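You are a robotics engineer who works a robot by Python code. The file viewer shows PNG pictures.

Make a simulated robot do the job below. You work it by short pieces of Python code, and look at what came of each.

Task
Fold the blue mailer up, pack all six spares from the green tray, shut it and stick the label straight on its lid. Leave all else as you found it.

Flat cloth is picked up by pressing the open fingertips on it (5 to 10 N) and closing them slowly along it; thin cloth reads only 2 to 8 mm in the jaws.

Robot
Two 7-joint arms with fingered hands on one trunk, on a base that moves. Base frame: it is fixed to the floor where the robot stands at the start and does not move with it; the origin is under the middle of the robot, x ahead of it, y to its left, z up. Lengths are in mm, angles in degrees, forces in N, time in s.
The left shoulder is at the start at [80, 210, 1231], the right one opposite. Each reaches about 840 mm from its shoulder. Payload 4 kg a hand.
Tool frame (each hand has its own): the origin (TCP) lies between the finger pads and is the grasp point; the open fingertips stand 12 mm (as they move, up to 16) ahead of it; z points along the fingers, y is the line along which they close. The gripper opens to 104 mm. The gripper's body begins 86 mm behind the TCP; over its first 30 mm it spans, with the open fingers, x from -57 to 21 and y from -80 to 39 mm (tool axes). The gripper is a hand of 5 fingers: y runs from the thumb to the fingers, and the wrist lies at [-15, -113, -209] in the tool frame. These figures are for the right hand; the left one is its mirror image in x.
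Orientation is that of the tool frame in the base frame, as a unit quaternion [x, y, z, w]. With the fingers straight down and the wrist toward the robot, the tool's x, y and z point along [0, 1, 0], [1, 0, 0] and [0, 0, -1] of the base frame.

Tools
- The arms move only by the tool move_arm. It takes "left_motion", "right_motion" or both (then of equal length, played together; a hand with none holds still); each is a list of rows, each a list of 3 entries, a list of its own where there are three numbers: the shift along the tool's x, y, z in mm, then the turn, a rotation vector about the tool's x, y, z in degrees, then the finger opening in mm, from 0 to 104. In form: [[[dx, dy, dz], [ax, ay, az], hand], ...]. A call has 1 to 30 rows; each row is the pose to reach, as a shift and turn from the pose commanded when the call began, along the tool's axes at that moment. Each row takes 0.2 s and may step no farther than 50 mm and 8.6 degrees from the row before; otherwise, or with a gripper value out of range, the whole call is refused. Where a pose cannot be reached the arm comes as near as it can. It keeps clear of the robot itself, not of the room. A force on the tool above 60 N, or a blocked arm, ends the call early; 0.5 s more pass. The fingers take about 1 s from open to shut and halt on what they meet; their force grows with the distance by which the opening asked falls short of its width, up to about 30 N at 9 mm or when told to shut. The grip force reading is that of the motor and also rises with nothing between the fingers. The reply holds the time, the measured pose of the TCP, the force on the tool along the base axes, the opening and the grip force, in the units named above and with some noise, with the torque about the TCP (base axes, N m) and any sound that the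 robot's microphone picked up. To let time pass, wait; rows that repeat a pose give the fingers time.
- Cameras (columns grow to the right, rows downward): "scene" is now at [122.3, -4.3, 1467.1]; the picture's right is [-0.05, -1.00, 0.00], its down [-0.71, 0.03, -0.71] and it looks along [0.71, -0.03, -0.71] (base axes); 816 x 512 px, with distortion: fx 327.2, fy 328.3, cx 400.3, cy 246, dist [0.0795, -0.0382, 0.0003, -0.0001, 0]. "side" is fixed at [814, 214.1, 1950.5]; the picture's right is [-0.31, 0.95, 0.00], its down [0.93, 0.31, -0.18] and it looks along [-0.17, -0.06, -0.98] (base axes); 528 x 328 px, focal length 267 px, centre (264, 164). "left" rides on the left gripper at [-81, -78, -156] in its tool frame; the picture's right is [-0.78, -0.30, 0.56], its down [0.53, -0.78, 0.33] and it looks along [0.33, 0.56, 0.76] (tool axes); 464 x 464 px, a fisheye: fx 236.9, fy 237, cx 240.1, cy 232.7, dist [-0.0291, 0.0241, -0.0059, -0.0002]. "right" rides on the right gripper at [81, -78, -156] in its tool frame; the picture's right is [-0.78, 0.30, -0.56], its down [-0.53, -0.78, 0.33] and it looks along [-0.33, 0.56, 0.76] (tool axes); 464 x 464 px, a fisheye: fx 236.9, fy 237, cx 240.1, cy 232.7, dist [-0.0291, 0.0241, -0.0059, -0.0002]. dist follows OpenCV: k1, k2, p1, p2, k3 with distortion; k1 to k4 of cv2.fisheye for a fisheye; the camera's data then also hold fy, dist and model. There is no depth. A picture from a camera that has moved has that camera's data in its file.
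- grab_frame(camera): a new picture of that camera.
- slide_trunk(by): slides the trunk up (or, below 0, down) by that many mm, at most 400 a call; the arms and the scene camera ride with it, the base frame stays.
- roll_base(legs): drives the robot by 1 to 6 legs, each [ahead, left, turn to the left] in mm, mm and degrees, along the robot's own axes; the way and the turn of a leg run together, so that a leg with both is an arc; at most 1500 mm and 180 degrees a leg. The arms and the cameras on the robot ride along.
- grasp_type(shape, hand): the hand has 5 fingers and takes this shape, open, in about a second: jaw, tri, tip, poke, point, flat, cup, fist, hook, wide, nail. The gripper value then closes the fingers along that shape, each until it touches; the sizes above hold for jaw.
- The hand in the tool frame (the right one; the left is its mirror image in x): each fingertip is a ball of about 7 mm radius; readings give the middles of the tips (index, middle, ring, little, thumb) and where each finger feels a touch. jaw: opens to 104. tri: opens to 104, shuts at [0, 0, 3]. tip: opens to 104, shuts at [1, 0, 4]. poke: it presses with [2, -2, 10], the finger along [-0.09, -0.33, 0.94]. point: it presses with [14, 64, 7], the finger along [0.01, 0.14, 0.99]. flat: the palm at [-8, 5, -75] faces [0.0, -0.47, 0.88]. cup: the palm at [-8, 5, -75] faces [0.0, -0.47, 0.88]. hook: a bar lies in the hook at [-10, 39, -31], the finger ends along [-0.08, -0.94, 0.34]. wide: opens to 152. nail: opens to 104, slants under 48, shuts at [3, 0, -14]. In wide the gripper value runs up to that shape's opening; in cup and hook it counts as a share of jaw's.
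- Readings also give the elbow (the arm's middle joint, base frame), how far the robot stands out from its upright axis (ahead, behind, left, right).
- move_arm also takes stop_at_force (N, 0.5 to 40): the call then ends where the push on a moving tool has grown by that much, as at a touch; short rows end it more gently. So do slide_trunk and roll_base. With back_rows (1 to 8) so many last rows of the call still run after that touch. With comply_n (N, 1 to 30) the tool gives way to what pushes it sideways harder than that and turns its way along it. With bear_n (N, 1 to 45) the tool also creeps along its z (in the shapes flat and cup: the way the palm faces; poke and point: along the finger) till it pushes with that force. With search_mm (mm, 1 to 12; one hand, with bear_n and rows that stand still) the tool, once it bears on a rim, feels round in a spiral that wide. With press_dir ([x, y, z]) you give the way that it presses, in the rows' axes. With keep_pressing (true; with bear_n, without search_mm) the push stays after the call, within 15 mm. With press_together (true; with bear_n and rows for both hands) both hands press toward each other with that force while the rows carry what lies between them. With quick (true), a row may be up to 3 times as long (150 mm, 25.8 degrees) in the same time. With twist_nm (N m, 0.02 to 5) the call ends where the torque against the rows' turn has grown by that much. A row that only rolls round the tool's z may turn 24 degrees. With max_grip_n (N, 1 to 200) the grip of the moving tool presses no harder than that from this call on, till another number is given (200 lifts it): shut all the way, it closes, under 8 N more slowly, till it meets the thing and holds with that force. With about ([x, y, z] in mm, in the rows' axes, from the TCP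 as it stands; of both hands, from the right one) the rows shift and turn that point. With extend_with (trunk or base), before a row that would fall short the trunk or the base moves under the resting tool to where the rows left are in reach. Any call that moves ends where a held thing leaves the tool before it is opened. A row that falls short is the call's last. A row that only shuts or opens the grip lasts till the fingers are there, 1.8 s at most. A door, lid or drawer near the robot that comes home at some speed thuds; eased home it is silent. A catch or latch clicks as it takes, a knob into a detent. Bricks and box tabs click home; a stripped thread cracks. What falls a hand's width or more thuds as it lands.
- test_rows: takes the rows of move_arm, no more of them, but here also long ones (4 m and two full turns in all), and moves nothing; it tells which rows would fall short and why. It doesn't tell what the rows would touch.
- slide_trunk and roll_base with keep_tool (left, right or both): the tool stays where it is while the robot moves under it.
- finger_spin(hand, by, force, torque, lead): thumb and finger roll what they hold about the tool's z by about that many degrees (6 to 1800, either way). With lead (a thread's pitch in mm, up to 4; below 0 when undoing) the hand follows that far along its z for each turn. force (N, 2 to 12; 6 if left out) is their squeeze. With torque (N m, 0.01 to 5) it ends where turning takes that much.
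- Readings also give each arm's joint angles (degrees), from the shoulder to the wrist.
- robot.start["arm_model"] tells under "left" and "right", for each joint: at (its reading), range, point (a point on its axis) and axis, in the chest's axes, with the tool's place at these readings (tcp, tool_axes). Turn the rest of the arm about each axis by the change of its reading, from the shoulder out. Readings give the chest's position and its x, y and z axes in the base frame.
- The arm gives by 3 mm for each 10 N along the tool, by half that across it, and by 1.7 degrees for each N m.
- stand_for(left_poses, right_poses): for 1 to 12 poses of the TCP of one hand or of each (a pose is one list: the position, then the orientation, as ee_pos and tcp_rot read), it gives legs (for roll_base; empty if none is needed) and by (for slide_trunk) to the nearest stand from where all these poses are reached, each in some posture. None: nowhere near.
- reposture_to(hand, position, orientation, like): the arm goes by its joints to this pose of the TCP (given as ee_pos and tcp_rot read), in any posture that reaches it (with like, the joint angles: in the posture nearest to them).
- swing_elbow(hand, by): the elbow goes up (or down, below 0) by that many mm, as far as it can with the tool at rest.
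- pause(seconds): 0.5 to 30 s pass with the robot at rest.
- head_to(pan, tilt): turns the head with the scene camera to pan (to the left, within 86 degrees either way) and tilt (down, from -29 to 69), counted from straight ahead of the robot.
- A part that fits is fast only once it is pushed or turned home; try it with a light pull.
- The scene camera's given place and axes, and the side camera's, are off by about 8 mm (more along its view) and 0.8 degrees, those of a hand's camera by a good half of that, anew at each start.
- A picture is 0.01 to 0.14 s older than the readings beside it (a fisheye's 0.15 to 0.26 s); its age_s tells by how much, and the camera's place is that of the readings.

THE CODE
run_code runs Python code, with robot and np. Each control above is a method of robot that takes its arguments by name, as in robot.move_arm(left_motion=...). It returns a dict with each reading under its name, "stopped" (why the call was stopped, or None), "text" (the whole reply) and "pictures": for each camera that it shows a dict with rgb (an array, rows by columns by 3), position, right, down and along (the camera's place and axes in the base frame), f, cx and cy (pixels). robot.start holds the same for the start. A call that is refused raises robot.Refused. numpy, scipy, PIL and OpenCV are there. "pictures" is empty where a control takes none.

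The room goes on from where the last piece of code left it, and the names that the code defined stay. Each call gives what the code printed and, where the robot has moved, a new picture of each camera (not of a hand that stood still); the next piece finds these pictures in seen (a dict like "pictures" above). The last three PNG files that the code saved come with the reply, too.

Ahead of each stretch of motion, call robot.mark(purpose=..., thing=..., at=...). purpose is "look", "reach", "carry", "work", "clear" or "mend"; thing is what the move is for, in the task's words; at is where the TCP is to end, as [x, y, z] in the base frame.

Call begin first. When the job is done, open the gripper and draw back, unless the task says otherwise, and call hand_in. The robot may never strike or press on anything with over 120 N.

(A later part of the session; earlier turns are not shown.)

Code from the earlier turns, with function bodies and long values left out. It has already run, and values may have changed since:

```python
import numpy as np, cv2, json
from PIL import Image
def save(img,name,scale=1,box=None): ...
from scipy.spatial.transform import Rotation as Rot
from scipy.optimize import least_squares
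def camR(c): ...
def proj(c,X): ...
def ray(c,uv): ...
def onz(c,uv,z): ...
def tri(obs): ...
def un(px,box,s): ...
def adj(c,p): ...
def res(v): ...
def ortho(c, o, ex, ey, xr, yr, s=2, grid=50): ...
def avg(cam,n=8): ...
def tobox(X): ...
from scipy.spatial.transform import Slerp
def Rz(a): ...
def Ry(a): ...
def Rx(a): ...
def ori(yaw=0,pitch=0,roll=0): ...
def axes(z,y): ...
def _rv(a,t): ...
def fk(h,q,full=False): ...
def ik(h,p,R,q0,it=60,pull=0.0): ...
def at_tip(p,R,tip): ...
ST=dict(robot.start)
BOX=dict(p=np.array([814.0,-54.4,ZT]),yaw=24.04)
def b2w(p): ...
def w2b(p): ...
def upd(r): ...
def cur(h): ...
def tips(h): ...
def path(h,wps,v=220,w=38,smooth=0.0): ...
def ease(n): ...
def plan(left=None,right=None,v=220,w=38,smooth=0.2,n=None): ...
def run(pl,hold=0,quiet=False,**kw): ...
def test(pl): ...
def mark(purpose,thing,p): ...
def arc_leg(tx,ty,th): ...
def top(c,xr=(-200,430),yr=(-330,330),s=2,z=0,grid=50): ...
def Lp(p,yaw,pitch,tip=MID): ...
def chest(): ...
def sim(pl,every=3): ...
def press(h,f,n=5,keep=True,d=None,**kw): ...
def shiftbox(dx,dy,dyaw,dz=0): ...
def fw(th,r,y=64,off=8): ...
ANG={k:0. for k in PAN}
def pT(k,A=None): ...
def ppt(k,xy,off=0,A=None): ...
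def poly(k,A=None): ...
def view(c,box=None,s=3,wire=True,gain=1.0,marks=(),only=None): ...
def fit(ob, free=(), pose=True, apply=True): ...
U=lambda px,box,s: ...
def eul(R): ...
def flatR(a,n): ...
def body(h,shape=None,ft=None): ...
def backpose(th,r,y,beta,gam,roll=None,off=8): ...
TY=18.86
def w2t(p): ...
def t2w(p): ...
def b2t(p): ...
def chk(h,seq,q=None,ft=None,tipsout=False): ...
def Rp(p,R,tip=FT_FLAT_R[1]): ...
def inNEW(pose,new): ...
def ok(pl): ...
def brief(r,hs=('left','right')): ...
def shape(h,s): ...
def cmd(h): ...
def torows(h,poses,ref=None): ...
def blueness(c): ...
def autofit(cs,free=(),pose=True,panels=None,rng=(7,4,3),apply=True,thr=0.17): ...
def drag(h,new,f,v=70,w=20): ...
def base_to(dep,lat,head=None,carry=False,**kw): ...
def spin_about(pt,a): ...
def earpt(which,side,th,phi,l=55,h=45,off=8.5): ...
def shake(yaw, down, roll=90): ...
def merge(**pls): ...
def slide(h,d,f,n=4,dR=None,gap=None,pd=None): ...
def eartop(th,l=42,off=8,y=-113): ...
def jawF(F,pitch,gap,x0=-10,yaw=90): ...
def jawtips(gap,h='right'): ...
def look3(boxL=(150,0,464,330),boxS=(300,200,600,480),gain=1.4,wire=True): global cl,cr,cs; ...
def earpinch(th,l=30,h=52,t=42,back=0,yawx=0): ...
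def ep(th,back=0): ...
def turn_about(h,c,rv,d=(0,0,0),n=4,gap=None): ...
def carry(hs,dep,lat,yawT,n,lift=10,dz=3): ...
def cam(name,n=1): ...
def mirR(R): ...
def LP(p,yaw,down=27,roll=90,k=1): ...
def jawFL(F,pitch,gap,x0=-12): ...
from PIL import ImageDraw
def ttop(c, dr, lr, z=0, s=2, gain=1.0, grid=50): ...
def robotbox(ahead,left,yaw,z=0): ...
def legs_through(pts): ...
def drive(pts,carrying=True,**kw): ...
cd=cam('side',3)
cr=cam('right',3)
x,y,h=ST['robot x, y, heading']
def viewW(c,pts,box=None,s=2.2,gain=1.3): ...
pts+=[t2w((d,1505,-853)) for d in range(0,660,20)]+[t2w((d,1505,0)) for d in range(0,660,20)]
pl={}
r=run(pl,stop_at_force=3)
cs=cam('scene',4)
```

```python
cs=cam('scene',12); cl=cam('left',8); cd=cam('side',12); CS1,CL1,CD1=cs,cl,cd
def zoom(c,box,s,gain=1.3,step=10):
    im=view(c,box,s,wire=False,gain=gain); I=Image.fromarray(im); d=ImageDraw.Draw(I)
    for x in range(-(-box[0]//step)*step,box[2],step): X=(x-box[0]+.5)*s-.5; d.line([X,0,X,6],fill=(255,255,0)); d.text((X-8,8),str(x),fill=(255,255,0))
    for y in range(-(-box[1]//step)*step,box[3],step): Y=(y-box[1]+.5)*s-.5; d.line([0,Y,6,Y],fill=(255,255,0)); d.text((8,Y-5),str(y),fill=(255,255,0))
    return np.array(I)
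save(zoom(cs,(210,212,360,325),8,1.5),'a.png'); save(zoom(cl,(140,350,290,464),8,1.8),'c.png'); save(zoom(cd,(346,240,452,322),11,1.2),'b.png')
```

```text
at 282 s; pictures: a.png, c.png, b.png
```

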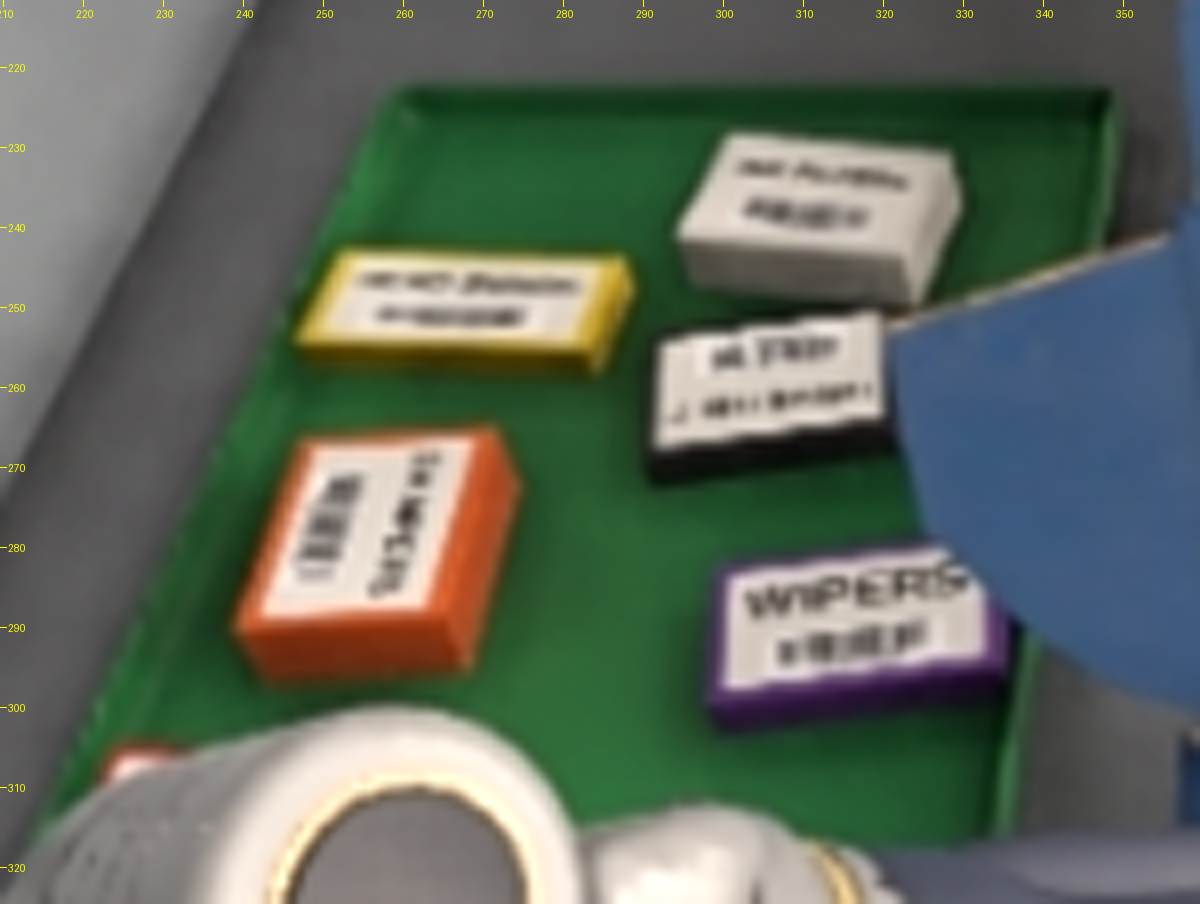

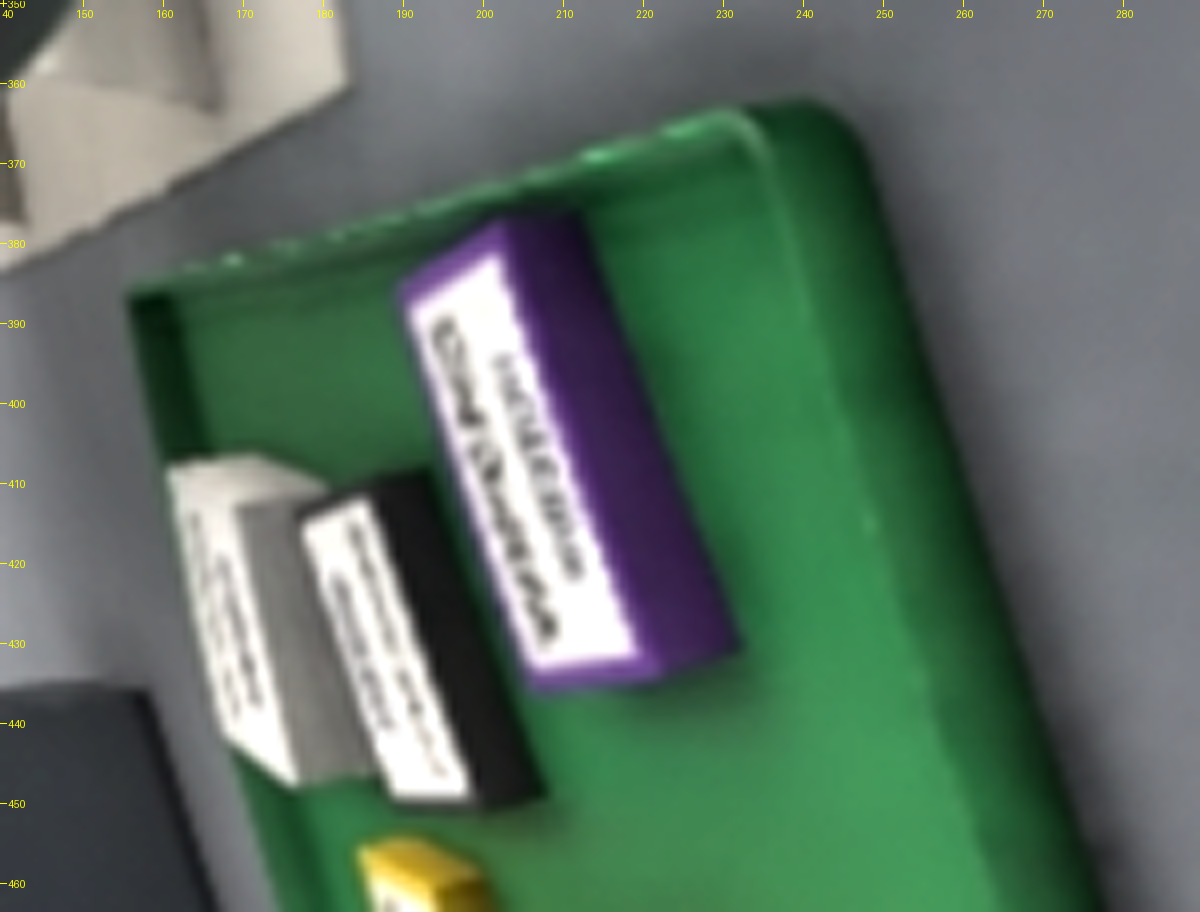

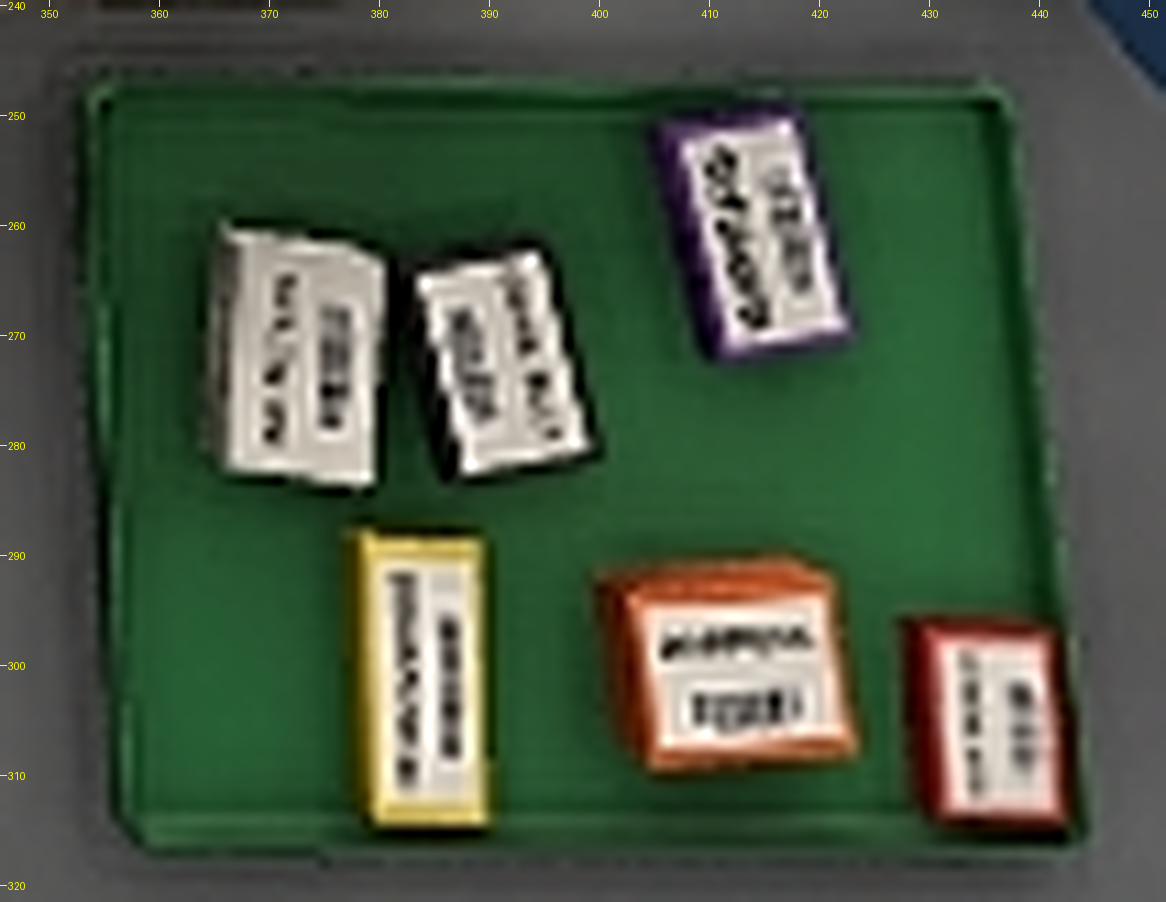

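```python
def px(p,box,s): return np.array([(p[0]+.5)/s-.5+box[0],(p[1]+.5)/s-.5+box[1]])
AS=dict(grey=dict(FLt=(724,132),FRt=(952,151),NRt=(905,258),NLt=(677,236),NLb=(692,283),NRb=(917,305),FRb=(963,203)),
 yellow=dict(FLt=(338,249),FRt=(627,255),NRt=(590,347),NLt=(297,342),NRb=(597,376),FRb=(636,287),NLb=(307,368)),
 black=dict(FLt=(654,334),FRt=(885,308),NLt=(645,452),NRt=(890,422),NLb=(653,489)),
 orange=dict(FLt=(297,438),FRt=(497,427),NRt=(443,617),NLt=(233,627),NLb=(266,687),NRb=(468,675),FRb=(523,487)),
 purple=dict(FLt=(715,567),NLt=(707,700),NRt=(1005,665),NLb=(718,733),NRb=(1008,697)),red=dict(FLt=(110,745)),tray=dict(FLt=(392,86),FRt=(1120,86)))
AL=dict(purple=dict(FRt=(397,288),NRt=(502,217),NLt=(662,678),FLt=(530,692),NRb=(580,212),NLb=(743,648)),
 black=dict(FRt=(297,510),NRt=(365,482),NLt=(482,808),FLt=(390,808),NRb=(425,468),NLb=(549,795)),
 grey=dict(FRt=(167,468),NRt=(237,503),NLt=(297,785),FLt=(226,740),FRb=(250,455)),yellow=dict(FRt=(357,850),FRb=(420,838)),tray=dict(FRt=(123,290),NRt=(755,100)))
AD=dict(grey=dict(FRt=(240,232),NRt=(388,258),NLt=(374,490),FLt=(224,468),FRb=(218,220)),black=dict(FRt=(413,265),NRt=(545,240),NLt=(603,458),FLt=(457,485)),
 purple=dict(FRt=(673,118),NRt=(803,102),NLt=(855,342),FLt=(725,362),FRb=(648,120)),yellow=dict(FRt=(364,540),NRt=(487,542),NLt=(492,828),FLt=(370,828),FRb=(345,530)),
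 orange=dict(FRt=(620,590),NRt=(835,572),NLt=(860,752),FLt=(648,773),FRb=(592,572),NRb=(797,555)),red=dict(FRt=(920,628),NRt=(1058,628),NLt=(1075,828),FLt=(935,832),FRb=(897,618)),
 tray=dict(FRt=(78,76),NRt=(1005,83),NLt=(1094,857),FLt=(110,852)))
# spare: centre x,y in the box frame, yaw, size along x, size along y, top height
SP={k:np.r_[w2b(t2w((d,l,0)))[:2],a,sx,sy,h] for k,(d,l,a,sx,sy,h) in dict(grey=(446,1044,-9,55,76,30),yellow=(551,1083,0,40,88,18),black=(446,1115,10,50,72,24),orange=(550,1185,3,72,50,34),purple=(405,1205,8,50,76,22),red=(567,1265,0,42,60,22),tray=(485,1140,0,325,245,22)).items()}
def corner(s,n,z0=0):
    v=np.array([(1 if n[0]=='F' else -1)*s[3]/2,(1 if n[1]=='L' else -1)*s[4]/2,0]); return np.r_[s[:2],s[5] if n[2]=='t' else z0]+Rz(s[2])@v
names=list(SP); OBS=[(0,k,n,px(p,(210,212),8)) for k in AS for n,p in AS[k].items()]+[(1,k,n,px(p,(140,350),8)) for k in AL for n,p in AL[k].items()]+[(2,k,n,px(p,(346,240),11)) for k in AD for n,p in AD[k].items()]
CAMS=[CS1,CL1,CD1]
def spres(v):
    S=dict(zip(names,v[:42].reshape(7,6))); off=np.r_[[0,0,0],v[42:]].reshape(-1,3); r_=[]
    for ci,k,n,u in OBS: r_+=list(proj(CAMS[ci],b2w(corner(S[k],n))+off[ci])[0]-u)
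    return np.r_[r_,off[1]*.15,off[2:].ravel()*.03]
s=least_squares(spres,np.r_[np.concatenate([SP[k] for k in names]),np.zeros(6)],loss='soft_l1',f_scale=.7)
SP=dict(zip(names,s.x[:42].reshape(7,6)))
for k in SP: print(k,SP[k].round(1))
print(s.x[42:].round(1),np.abs(s.fun).mean().round(2),np.abs(s.fun).max().round(1))
```

```text
grey [341.7 262.1 -10.6  50.   76.   23. ]
yellow [308.6 369.   -5.   40.3  90.5  13.7]
black [268.3 267.4   6.8  50.4  72.8  13.7]
orange [205.9 367.6   1.   71.   55.8  25. ]
purple [173.5 228.9   5.4  48.1  80.3  15. ]
red [117.  392.   -3.3  46.9  63.2  13.2]
tray [248.5 300.9  -2.8 328.  250.2  11. ]
[ -5.1  -1.4  -4.9 -12.3  -3.8   7.4] 0.24 1.1
at 282 s; pictures: none, as the robot has not moved
```

```python
pl={}
for h in ('left','right'):
    pc,Rc=cmd(h); pl[h]=[(pc+[0,-y_,z],Rc,0) for y_,z in ((6,3),(26,4),(48,3),(60,0.5))]
mark('carry','mailer',pl['right'][-1][0])
r=run(pl,hold=0)
shiftbox(0,-60,0)
for k in SP: SP[k][1]+=60
pL,RL=cur('left'); pR,RR=cur('right')
o=SP['orange']; hov=np.array([o[0]-8,o[1]-3,75.]); Rh=ori(o[2],0); sl=Slerp([0,1],Rot.from_matrix([RL,Rh]))
seqL=[(pL+[0,0,5],RL,30,40),(pL+[-14,0,68],RL,36,150),((-10,230,125),sl(.3).as_matrix(),60),((70,380,115),sl(.8).as_matrix(),90),(hov,Rh,98)]
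seqR=[(pR+[0,0,5],RR,28,40),(pR+[-2,0,72],RR,36,150),((-90,-170,125),ori(20,5),40),((-60,-290,110),Ry(-10)@ori(50,8),45)]
pl=merge(left=(plan(left=seqL,smooth=0.15)['left'],0),right=(plan(right=seqR,smooth=0.15)['right'],0))
print(len(pl['left'])); sim(pl,every=4)
```

```text
t 283.4 stopped: None
  left p [-10.6  65.3  35.2] eul [-92.   2.  20.] F [1.9 1.6 0.4]  gap 6.9 grip 25.6 q [-49, 12, 35, 108, 27, -90, -78]
  right p [ -88.5 -101.8   30.9] eul [-2.  1.  0.] F [-1.4 -1.2 -1.7]  gap 2.8 grip 24.4 q [9, -22, -16, 134, -8, -75, 4]
  | left_touch: [[-7.6, 7.4, 2.6], [11.1, 7.1, 3.6], [27.6, 7.2, -1.3], [41.7, 7.0, -12.7], [0.4, -0.9, 2.9]]
  | right_touch: [[5.2, 5.4, 3.0], [-10.0, 5.1, 3.7], [-28.1, 4.7, 0.0], [-42.4, 5.2, -12.3], [-0.2, 1.5, 1.7]]
19
left 0 [-48, 13, 35, 107, 27, -91, -78] err 0 0 elb [-316.  295.   80.] wr [-63. 247. 235.]
left 4 [-43, 19, 32, 117, 25, -104, -70] err 0 0 elb [-289.  276.   87.] wr [-81. 263. 304.]
left 8 [-31, 19, 37, 123, 22, -107, -57] err 0 0 elb [-277.  287.   87.] wr [-96. 343. 320.]
left 12 [-20, 25, 39, 116, 12, -103, -46] err 0 0 elb [-241.  288.   98.] wr [-68. 397. 318.]
left 16 [-12, 39, 39, 91, -5, -88, -33] err 0 0 elb [-172.  287.  133.] wr [ 35. 431. 297.]
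left 18 [-9, 45, 38, 77, -11, -80, -28] err 0 0 elb [-144.  292.  154.] wr [ 84. 438. 284.]
right 0 [9, -21, -16, 134, -8, -76, 4] err 0 0 elb [-471.  -64.  103.] wr [-204.  -55.  241.]
right 4 [14, -6, -12, 143, 3, -99, -5] err 0 0 elb [-398.  -71.   80.] wr [-208.  -87.  312.]
right 8 [49, 15, 5, 122, 50, -115, -53] err 6 2 elb [-310. -123.   81.] wr [-201. -282.  312.]
right 9 [59, 19, -3, 114, 56, -115, -60] err 5 1 elb [-310. -148.   86.] wr [-194. -321.  303.]
right 12 [74, 31, -18, 93, 70, -114, -77] err 0 0 elb [-319. -214.  109.] wr [-171. -408.  285.]
right 16 [81, 32, -28, 93, 74, -111, -76] err 0 0 elb [-337. -225.  113.] wr [-171. -408.  285.]
right 18 [83, 33, -31, 93, 75, -109, -75] err 0 0 elb [-343. -229.  115.] wr [-171. -408.  285.]
at 283 s; pictures: scene, right, left, side
```

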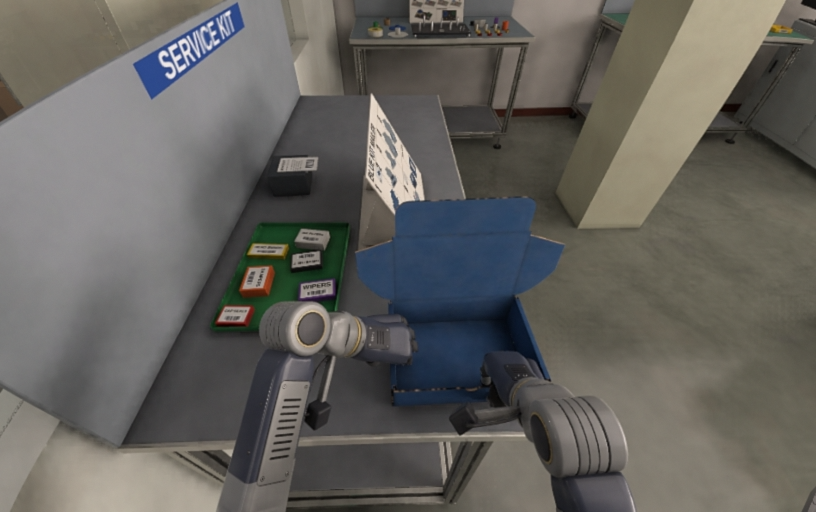

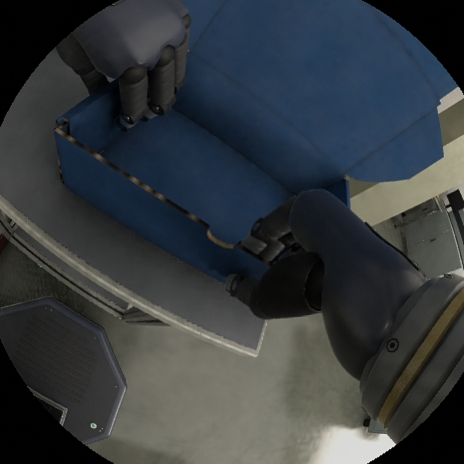

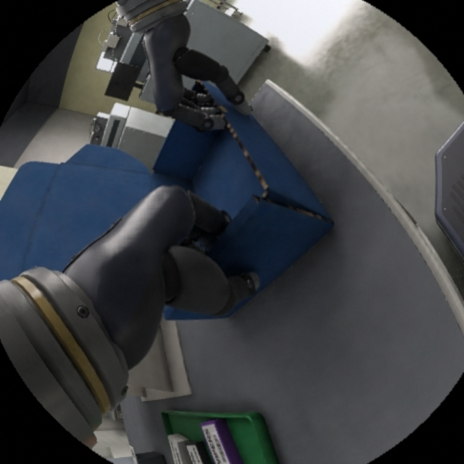

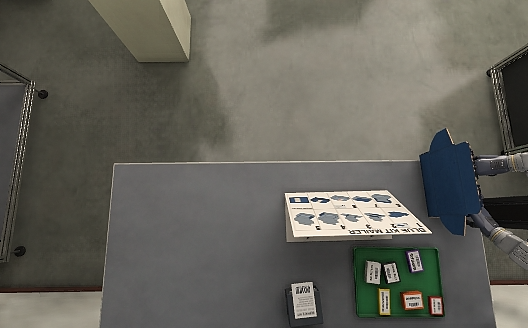

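```python
seqL=[(pL,RL,32),(pL+[-14,0,68],RL,38,150),((-10,230,120),sl(.3).as_matrix(),60),((70,380,110),sl(.8).as_matrix(),90),(hov,Rh,98)]
seqR=[(pR,RR,32),(pR+[0,0,70],RR,38,150),((-70,-170,112),ori(12,12),40),((-30,-290,85),Ry(-10)@ori(45,22),45)]
pl=merge(left=(plan(left=seqL,smooth=0.1)['left'],1),right=(plan(right=seqR,smooth=0.1)['right'],1))
for h in pl: pl[h][0]=(*pl[h][0][:2],20)
for h in pl: pl[h][1]=(*pl[h][1][:2],30)
for h in pl: print([(p.round(0).tolist(),round(g)) for p,R,g in pl[h][:8]])
def cub(c,im,box,s,keys=None):
    for k in (keys or SP):
        for a,b in [('FLt','FRt'),('FRt','NRt'),('NRt','NLt'),('NLt','FLt')]+[(n+'t',n+'b') for n in ('FL','FR','NR','NL')]+[('NLb','NRb')]:
            A,B=corner(SP[k],a),corner(SP[k],b); n=max(2,int(np.linalg.norm(A-B)/5))
            for u in proj(c,np.array([b2w(A+(B-A)*t) for t in np.linspace(0,1,n)])):
                u=(u-box[:2]+.5)*s-.5
                if np.all(np.abs(u)<5000): cv2.circle(im,(int(round(u[0])),int(round(u[1]))),1,(0,255,255),-1)
    return im
if ok(pl):
    mark('reach','orange spare',hov)
    r=run(pl)
    cl=cam('left',6); cs=cam('scene',4); CL2=cl
    b=(120,40,440,440); save(cub(cl,zoom(cl,b,3,1.4,20),b,3),'c.png')
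    autofit([cs],['back','lid'],pose=True,panels=['lid','tuck','dustR','dustL','front'],rng=(9,6,4,3),apply=False)
```

```text
[([-11.0, 125.0, 35.0], 20), ([-11.0, 125.0, 35.0], 30), ([-11.0, 125.0, 37.0], 29), ([-15.0, 125.0, 59.0], 34), ([-21.0, 125.0, 87.0], 37), ([-23.0, 137.0, 105.0], 40), ([-19.0, 164.0, 109.0], 46), ([-16.0, 191.0, 114.0], 52)]
[([-88.0, -42.0, 31.0], 20), ([-88.0, -42.0, 31.0], 30), ([-88.0, -42.0, 33.0], 28), ([-88.0, -42.0, 53.0], 34), ([-88.0, -42.0, 81.0], 36), ([-86.0, -56.0, 101.0], 38), ([-81.0, -94.0, 105.0], 39), ([-75.0, -135.0, 109.0], 39)]
t 288.7 stopped: None
  left p [199.9 423.9  76.2] eul [ 1. -0.  0.] F [-0.1 -0.2 -0.2]  gap 96.3 grip 0.1 q [-14, 48, 47, 77, -16, -79, -32]
  right p [ -28.3 -288.5   82.9] eul [49. 29. -8.] F [ 0.6  0.1 -0.5]  gap 41.1 grip 0.1 q [52, 26, 15, 83, 65, -115, -88]
autofit [-1.9 -1.1 -0.3] {'back': 86.9, 'lid': -2.7} n [117] med 0.25
at 289 s; pictures: scene, right, left, side, c.png
```

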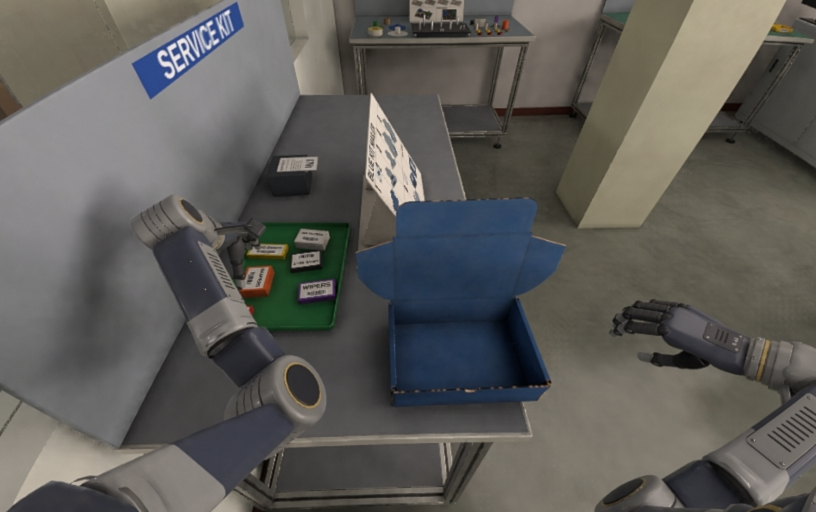

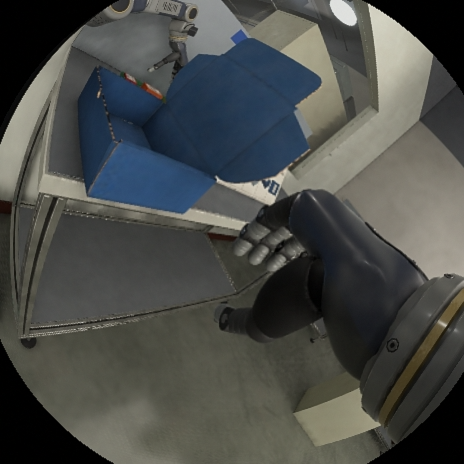

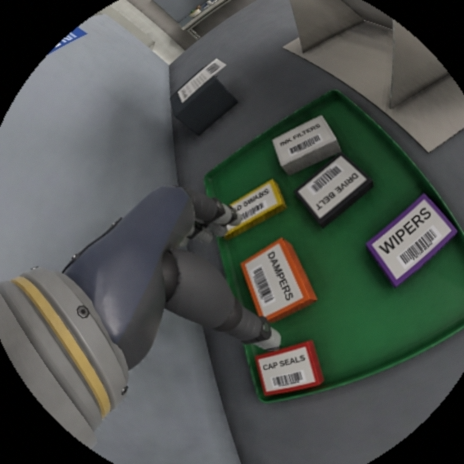

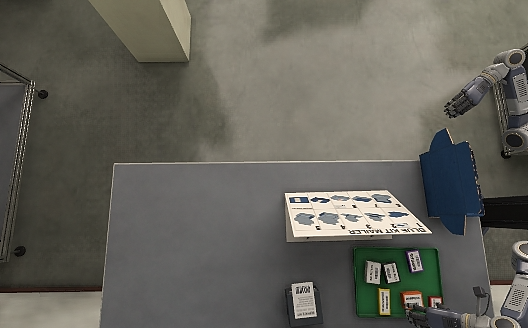

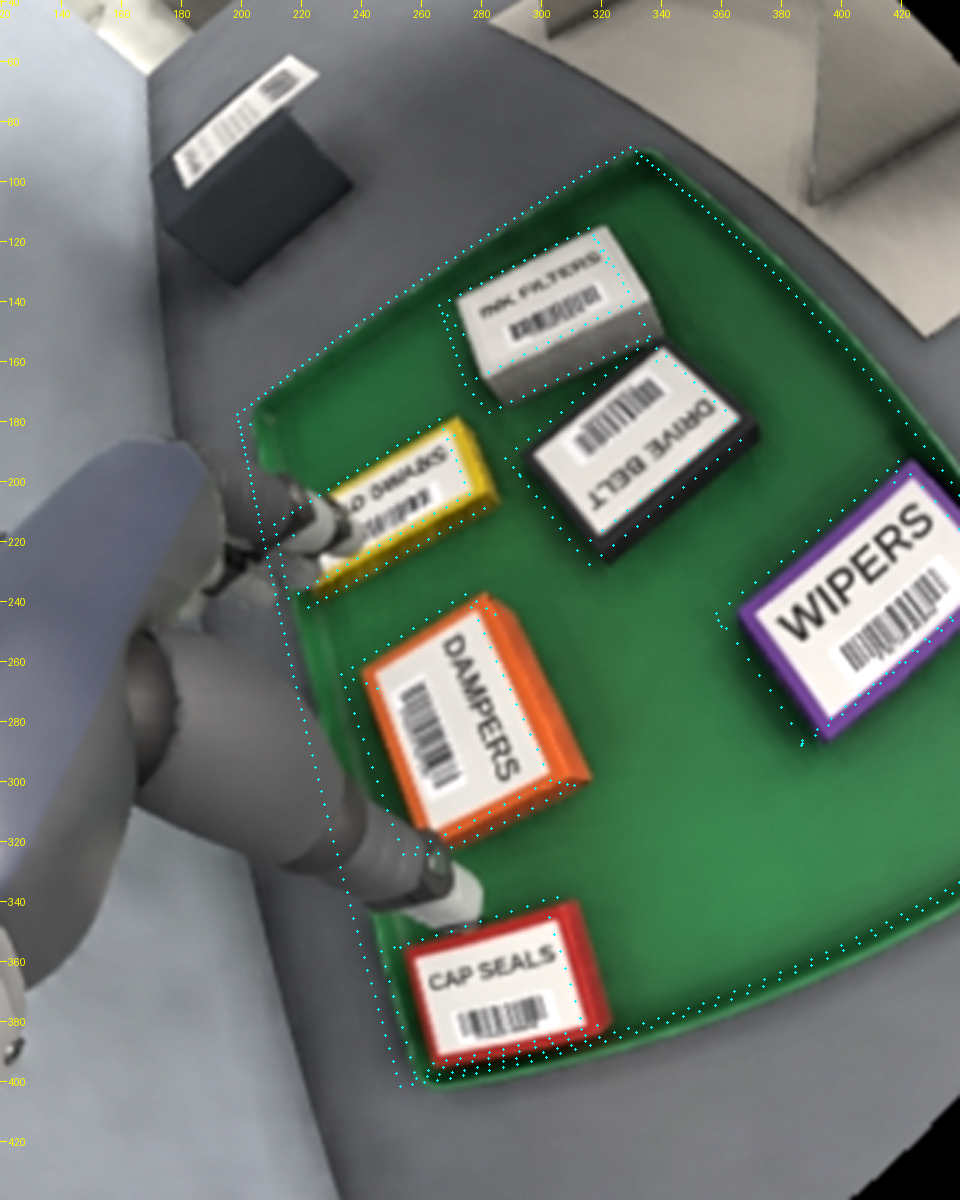

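```python
AL2=dict(grey=dict(FLt=(456,298),FRt=(606,225),NRt=(648,297),NLt=(482,378),NLb=(508,403),NRb=(665,334)),
 black=dict(FLt=(524,454),FRt=(663,337),NRt=(753,418),NLt=(600,545),NLb=(608,564),NRb=(760,434)),
 yellow=dict(FRt=(458,416),NRt=(481,487),NRb=(499,503),NLb=(316,598)),orange=dict(FLt=(361,675),FRt=(485,591),NRt=(562,778),FRb=(516,615),NRb=(592,777)),
 purple=dict(FLt=(738,608),FRt=(912,460),NLt=(826,741)),red=dict(FLt=(405,950),FRt=(560,907),NRt=(598,1028),NLt=(433,1070),FRb=(578,902),NRb=(611,1026)),tray=dict(FLt=(252,410),FRt=(645,144),NLt=(416,1093)))
OBS2=OBS+[(3,k,n,px(p,(120,40),3)) for k in AL2 for n,p in AL2[k].items()]; CAMS=[CS1,CL1,CD1,CL2]
def spres(v):
    S=dict(zip(names,v[:42].reshape(7,6))); off=v[43:].reshape(-1,3); r_=[]
    for ci,k,n,u in OBS2: r_+=list(proj(CAMS[ci],b2w(corner(S[k],n,v[42]))+off[ci])[0]-u)
    return np.r_[r_,off[0]*.15,off[1]*.2,off[2]*.03,off[3]*.6]
s=least_squares(spres,np.r_[np.concatenate([SP[k] for k in names]),0,np.zeros(12)],loss='soft_l1',f_scale=.7)
SP=dict(zip(names,s.x[:42].reshape(7,6))); Z0=s.x[42]
for k in SP: print(k,SP[k].round(1))
print('floor',Z0.round(1),(s.x[43:].reshape(-1,3)@Rz(BOX['yaw'])).round(1),np.abs(s.fun).mean().round(2),np.abs(s.fun).max().round(1))
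b=(230,300,350,420); save(cub(cl,zoom(cl,b,9,1.5,10),b,9,['red']),'c.png')
print(tips('left').round(0))
```

```text
grey [339.1 315.5 -11.3  49.5  74.9  22.2]
yellow [307.1 423.   -6.   38.3  91.   13. ]
black [265.7 321.2   7.1  50.6  72.4  12.9]
orange [203.4 421.2   0.7  68.9  55.1  24.7]
purple [170.9 283.    5.6  48.7  79.6  14.2]
red [114.8 445.9  -4.7  44.6  59.6  13.4]
tray [245.1 354.8  -3.  328.1 249.9  10.8]
floor -0.7 [[ 1.1  5.7  2.1]
 [ 0.9  0.8 -3.5]
 [ 2.2 -6.9  8.6]
 [-0.1 -0.3  0.1]] 0.36 2.7
[[256. 419.  72.]
 [256. 436.  72.]
 [255. 452.  77.]
 [255. 468.  95.]
 [143. 423.  75.]]
at 289 s; pictures: c.png
```

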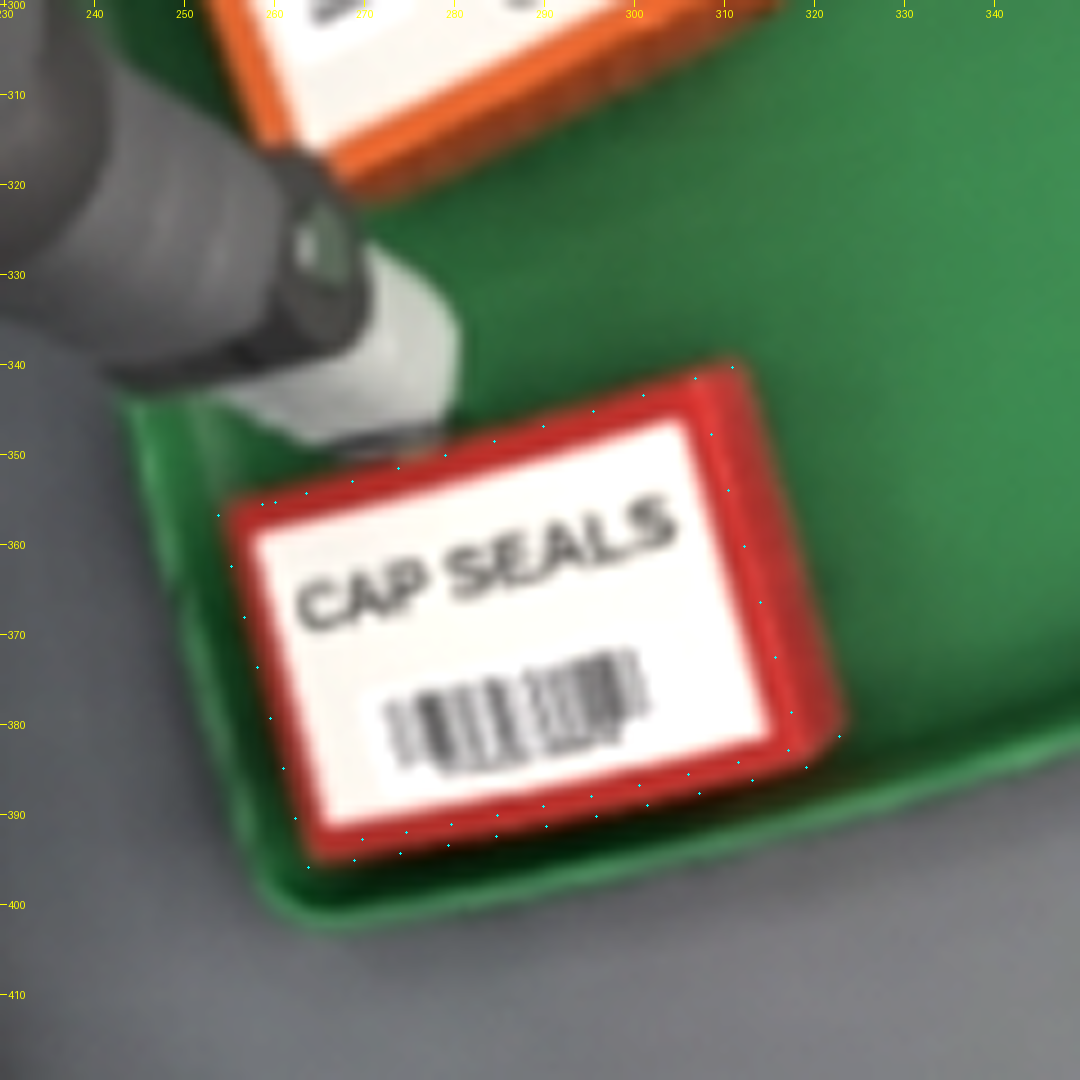

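```python
def grasp_pose(k,dy=-4,dx=0,z=12,roll=0,pitch=0):
    s=SP[k]; R=Rz(s[2])@Rx(-roll)@ori(0,pitch); return np.r_[s[:2],z]+Rz(s[2])@np.array([dx,dy,0.]),R
def pick(k,G,gap,via=(),force=12):
    p,R=G; wps=list(via)+[(p+[0,0,26],R,gap,170),(p,R,gap,70)]
    pl=plan(left=wps,v=260,smooth=0.12)
    if not ok(pl): return False
    mark('reach',k+' spare',p); r=run(pl,quiet=True)
    if r.get('stopped'): return False
    brief(r,('left',))
    r=run({'left':[(p,R,0)]},hold=1,max_grip_n=force)
    w=SP[k][3]; return abs(ST['left_finger_gap']-w)<7 and ST['left_grip_force']>force*.6
def carry_in(k,G,xy,zb,lift=None):
    # the spare ends square to the box, centre at xy, underside at zb
    p,R=G; s=SP[k]; Q=Rz(-s[2]); pe=np.r_[xy,zb-Z0]+Q@(p-np.r_[s[:2],0]); Re=Q@R; sl=Slerp([0,1],Rot.from_matrix([R,Re]))
    mid=np.array([min(70,p[0]-60),max(300,p[1]*.3+185),106.])
    wps=[(p+[0,0,28],R,0,90),(p+(mid-p)*[.25,.2,.72],R,0,200),(mid,sl(.3).as_matrix()),((2,205,110),sl(.6).as_matrix()),((pe[0],pe[1]+20,108),Re),(pe+[0,0,22] if pe[2]<60 else pe+[0,0,14],Re,0,150),(pe,Re,0,60)]
    pl=plan(left=wps,v=260,smooth=0.15)
    if not ok(pl): return None
    mark('carry',k+' spare',pe); r=run(pl)
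    return None if r.get('stopped') else (pe,Re)
def shots():
    global cl,cs
    cl=cam('left',3); cs=cam('scene',3)
G=grasp_pose('orange',dy=-4,dx=1,z=14)
if pick('orange',G,88):
    E=carry_in('orange',G,(2,-50),2)
shots(); save(view(cs,(200,190,600,440),2.8,gain=1.4,wire=False),'a.png')
```

```text
t 290.0 stopped: None
  left p [205.6 416.2  14.4] eul [1. 1. 0.] F [ 0.1 -0.6  2.3]  gap 89.3 grip 13.3 q [-15, 43, 50, 72, -13, -69, -33]
  | left_touch: [[-7.7, 33.2, -11.0], -, -, -, [0.3, -36.2, 2.1]]
t 290.9 stopped: None
  left p [203.3 416.7  12.7] eul [ 1. -0. -0.] F [-0.2 -0.9 -0.3]  gap 72.2 grip 12.6 q [-15, 43, 50, 72, -13, -70, -33]
  | left_touch: [[-6.4, 36.2, 5.4], [10.9, 34.9, 4.3], [28.2, 35.7, 0.0], -, [-0.2, -33.5, 4.1]]
t 295.8 stopped: None
  left p [  3.7 -51.5  17.3] eul [-0. -0.  0.] F [ 0.4  0.2 -1.1]  gap 69.4 grip 12.0 q [-76, 38, 32, 72, -46, -79, 46]
  | left_touch: [[-6.0, 35.7, 4.6], [12.1, 35.6, 3.6], [28.7, 35.7, 0.0], -, [-0.1, -34.2, 4.5]]
at 296 s; pictures: scene, left, side, a.png
```

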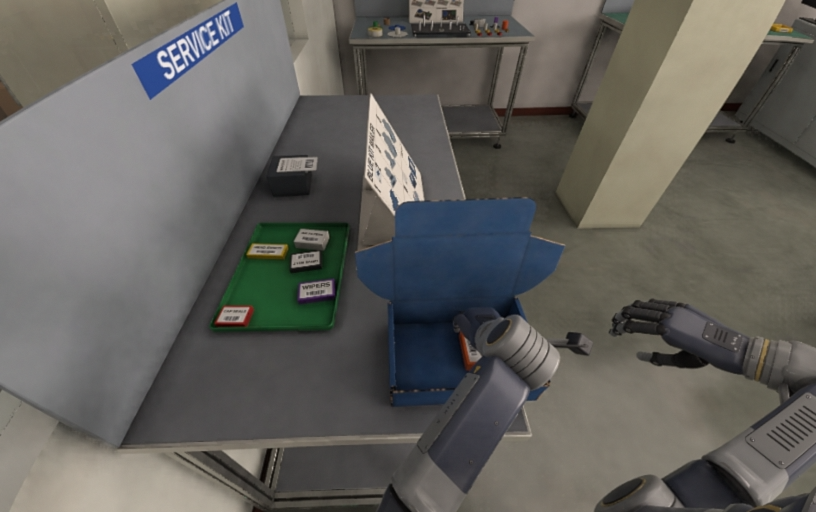

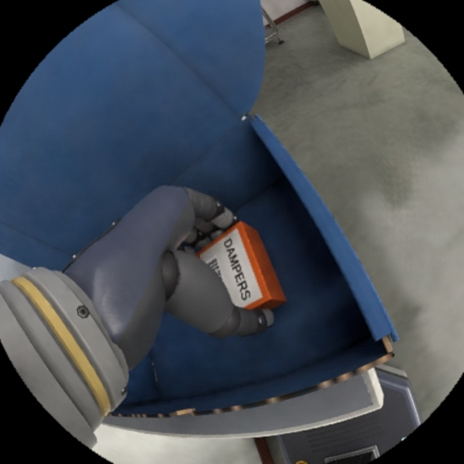

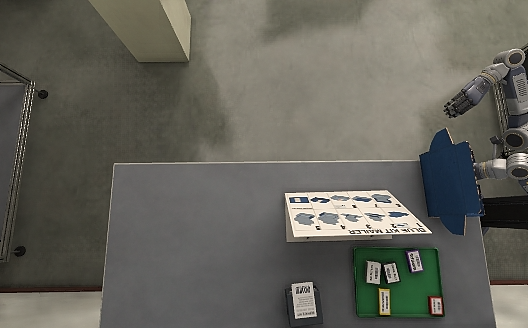

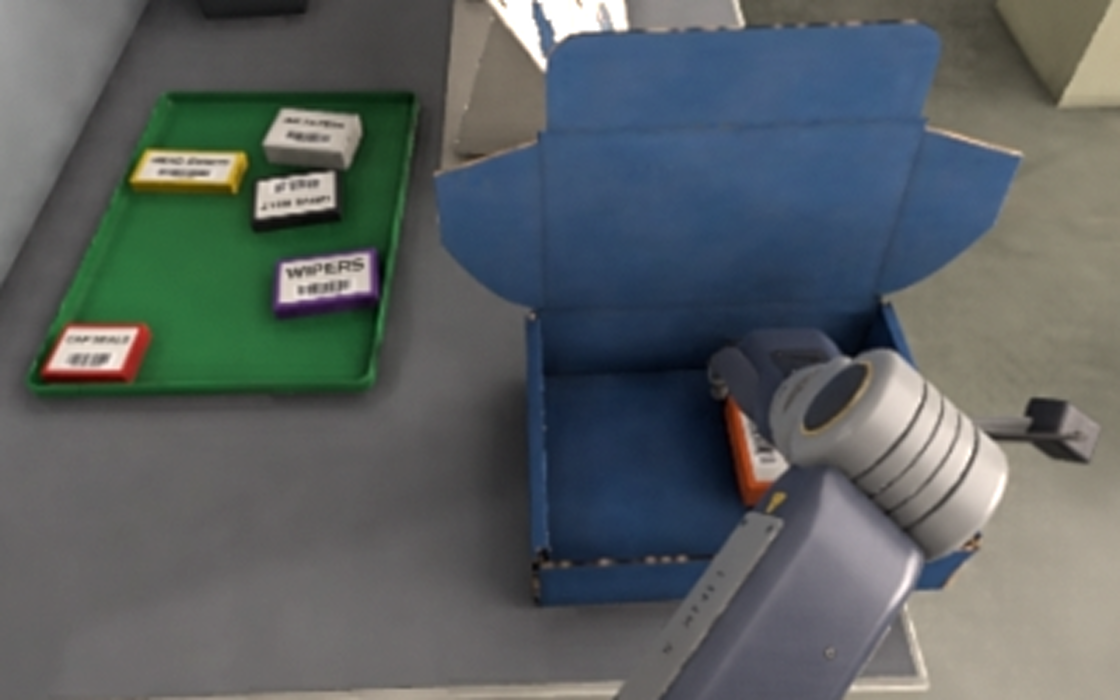

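```python
def release(E,g,dz=-2.5):
    pe,Re=E; mark('clear','spare in the mailer',pe+[0,0,90])
    run({'left':[(pe+[0,0,dz],Re,0),(pe+[0,0,dz],Re,g)]},quiet=True)
    return [(pe+[0,0,30],Re,g,150),((pe[0],pe[1]+15,104),Re,g),((2,205,108),Re,g)]
via=release(E,86)
G=grasp_pose('grey',dy=4,dx=4.5,z=15,pitch=6)
okp=pick('grey',G,68,via+[((90,320,95),G[1],68),(G[0]+[-45,0,55],G[1],68)])
print(okp)
if okp: E=carry_in('grey',G,(2,50),3)
shots(); save(view(cs,(200,190,600,440),2.8,gain=1.4,wire=False),'a.png')
```

```text
Traceback (most recent call last):
  File "code103", line 8, in <module>
    okp=pick('grey',G,68,via+[((90,320,95),G[1],68),(G[0]+[-45,0,55],G[1],68)])
  File "code102", line 8, in pick
    mark('reach',k+' spare',p); r=run(pl,quiet=True)
                                  ~~~^^^^^^^^^^^^^^^
  File "code7", line 51, in run
    m=min(30,n-i); r=upd(robot.move_arm(**{h+'_motion':torows(h,x[i:i+m],ref[h]) for h,x in pl.items()},**kw)); i+=m
                         ~~~~~~~~~~~~~~^^^^^^^^^^^^^^^^^^^^^^^^^^^^^^^^^^^^^^^^^^^^^^^^^^^^^^^^^^^^^^^^^^^^^^
Refused: row 5 steps farther than a row can; nothing moved
at 297 s; pictures: scene, left, side
```

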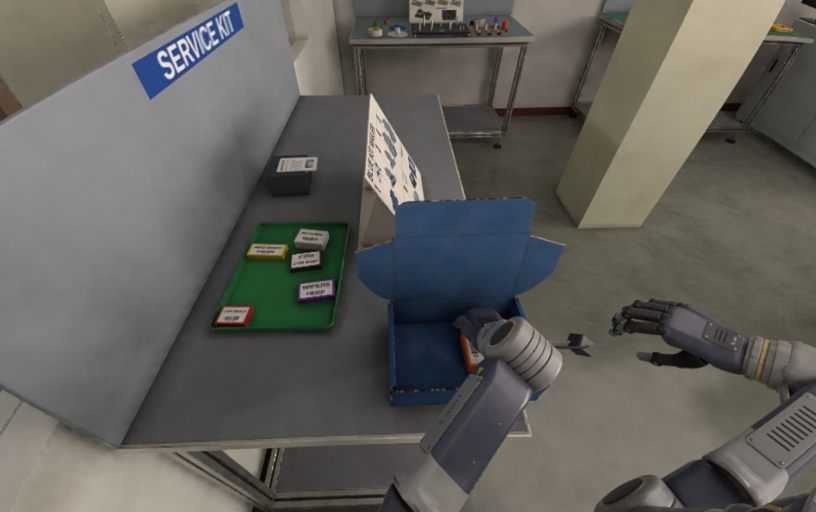

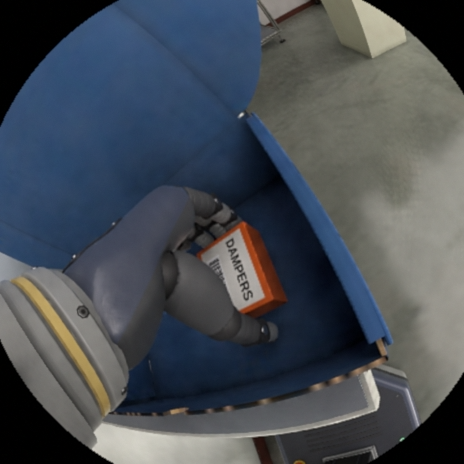

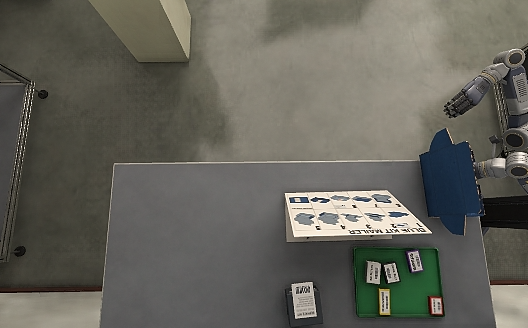

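```python
_plan0=plan
def plan(left=None,right=None,v=220,**kw): return _plan0(left=left,right=right,v=min(v,235),**kw)
okp=pick('grey',G,68,via+[((90,320,95),G[1],68),(G[0]+[-45,0,55],G[1],68)])
print(okp)
if okp: E=carry_in('grey',G,(2,50),3)
shots(); save(view(cs,(200,190,600,440),2.8,gain=1.4,wire=False),'a.png')
```

```text
t 302.4 stopped: None
  left p [343.9 315.3  16.9] eul [-12.   6.   0.] F [ 0.3 -0.4  0.6]  gap 71.2 grip 0.1 q [-6, 63, 42, 27, -16, -45, -31]
  | left_touch: [-, -, -, -, [-3.0, -48.4, 9.7]]
t 303.3 stopped: None
  left p [344.2 318.1  16.4] eul [-11.   6.   0.] F [-1.   0.5  2.2]  gap 55.4 grip 0.0 q [-6, 64, 42, 26, -16, -45, -31]
  | left_touch: [-, -, -, -, [-3.5, -42.5, 11.3]]
False
at 303 s; pictures: scene, left, side, a.png
```

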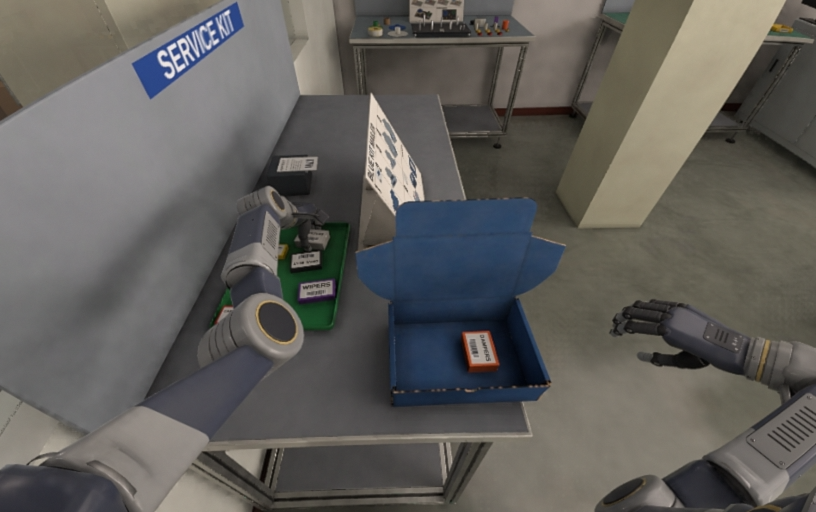

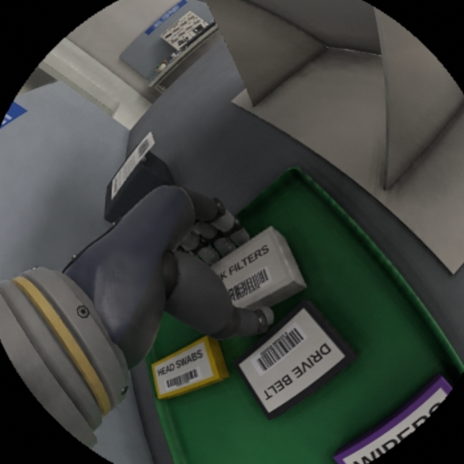

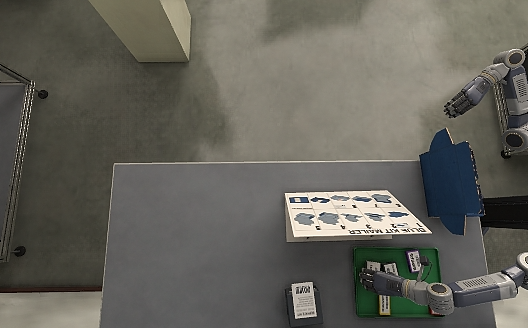

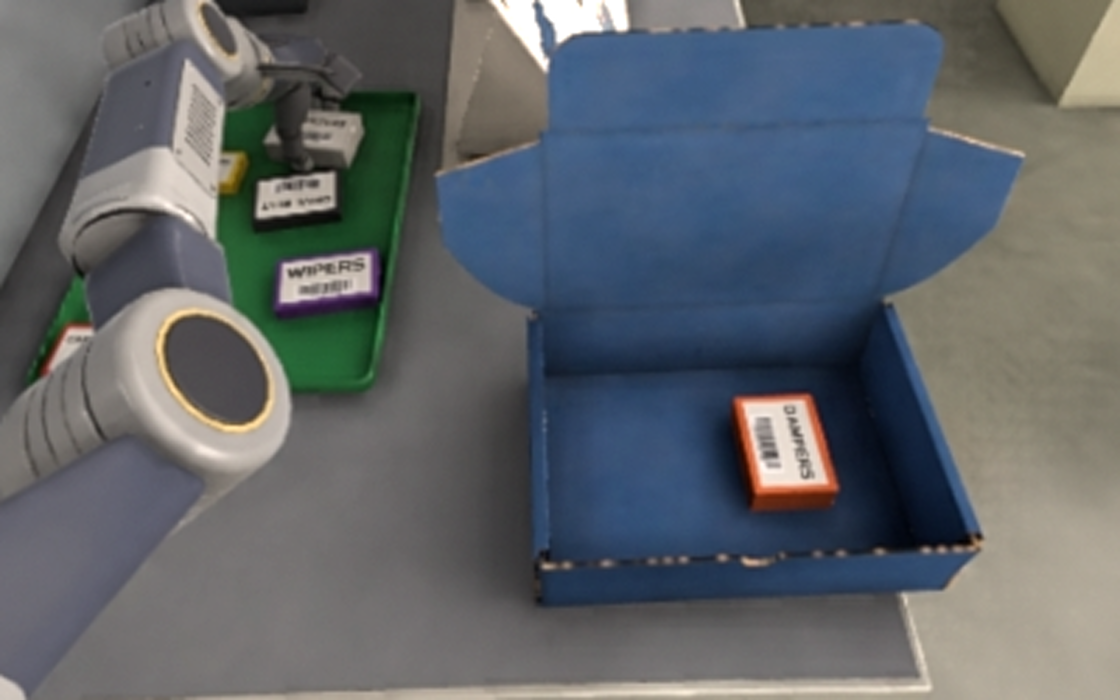

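```python
G=(G[0]+[0,0,3],G[1]); Z0=1.0
r=run({'left':[(G[0],G[1],0)]},hold=3,max_grip_n=12)
okp=abs(ST['left_finger_gap']-49.5)<6 and ST['left_grip_force']>8
if okp:
    G=(cur('left')[0],G[1]); E=carry_in('grey',G,(0,50),3)
shots(); save(view(cs,(200,190,600,440),2.8,gain=1.4,wire=False),'a.png')
```

```text
t 304.5 stopped: None
  left p [344.4 319.5  18. ] eul [-11.   6.  -0.] F [ 0.7 -0.2 -0.4] ('meanF', array([ 0.6,  0.1, -0.7])) gap 42.7 grip 12.0 q [-6, 63, 42, 27, -15, -45, -32]
  | left_touch: [[-7.1, 21.8, 3.6], [11.0, 20.8, 4.2], [26.7, 21.2, 0.2], -, [-1.5, -28.8, 3.6]]
at 305 s; pictures: scene, left, side, a.png
```

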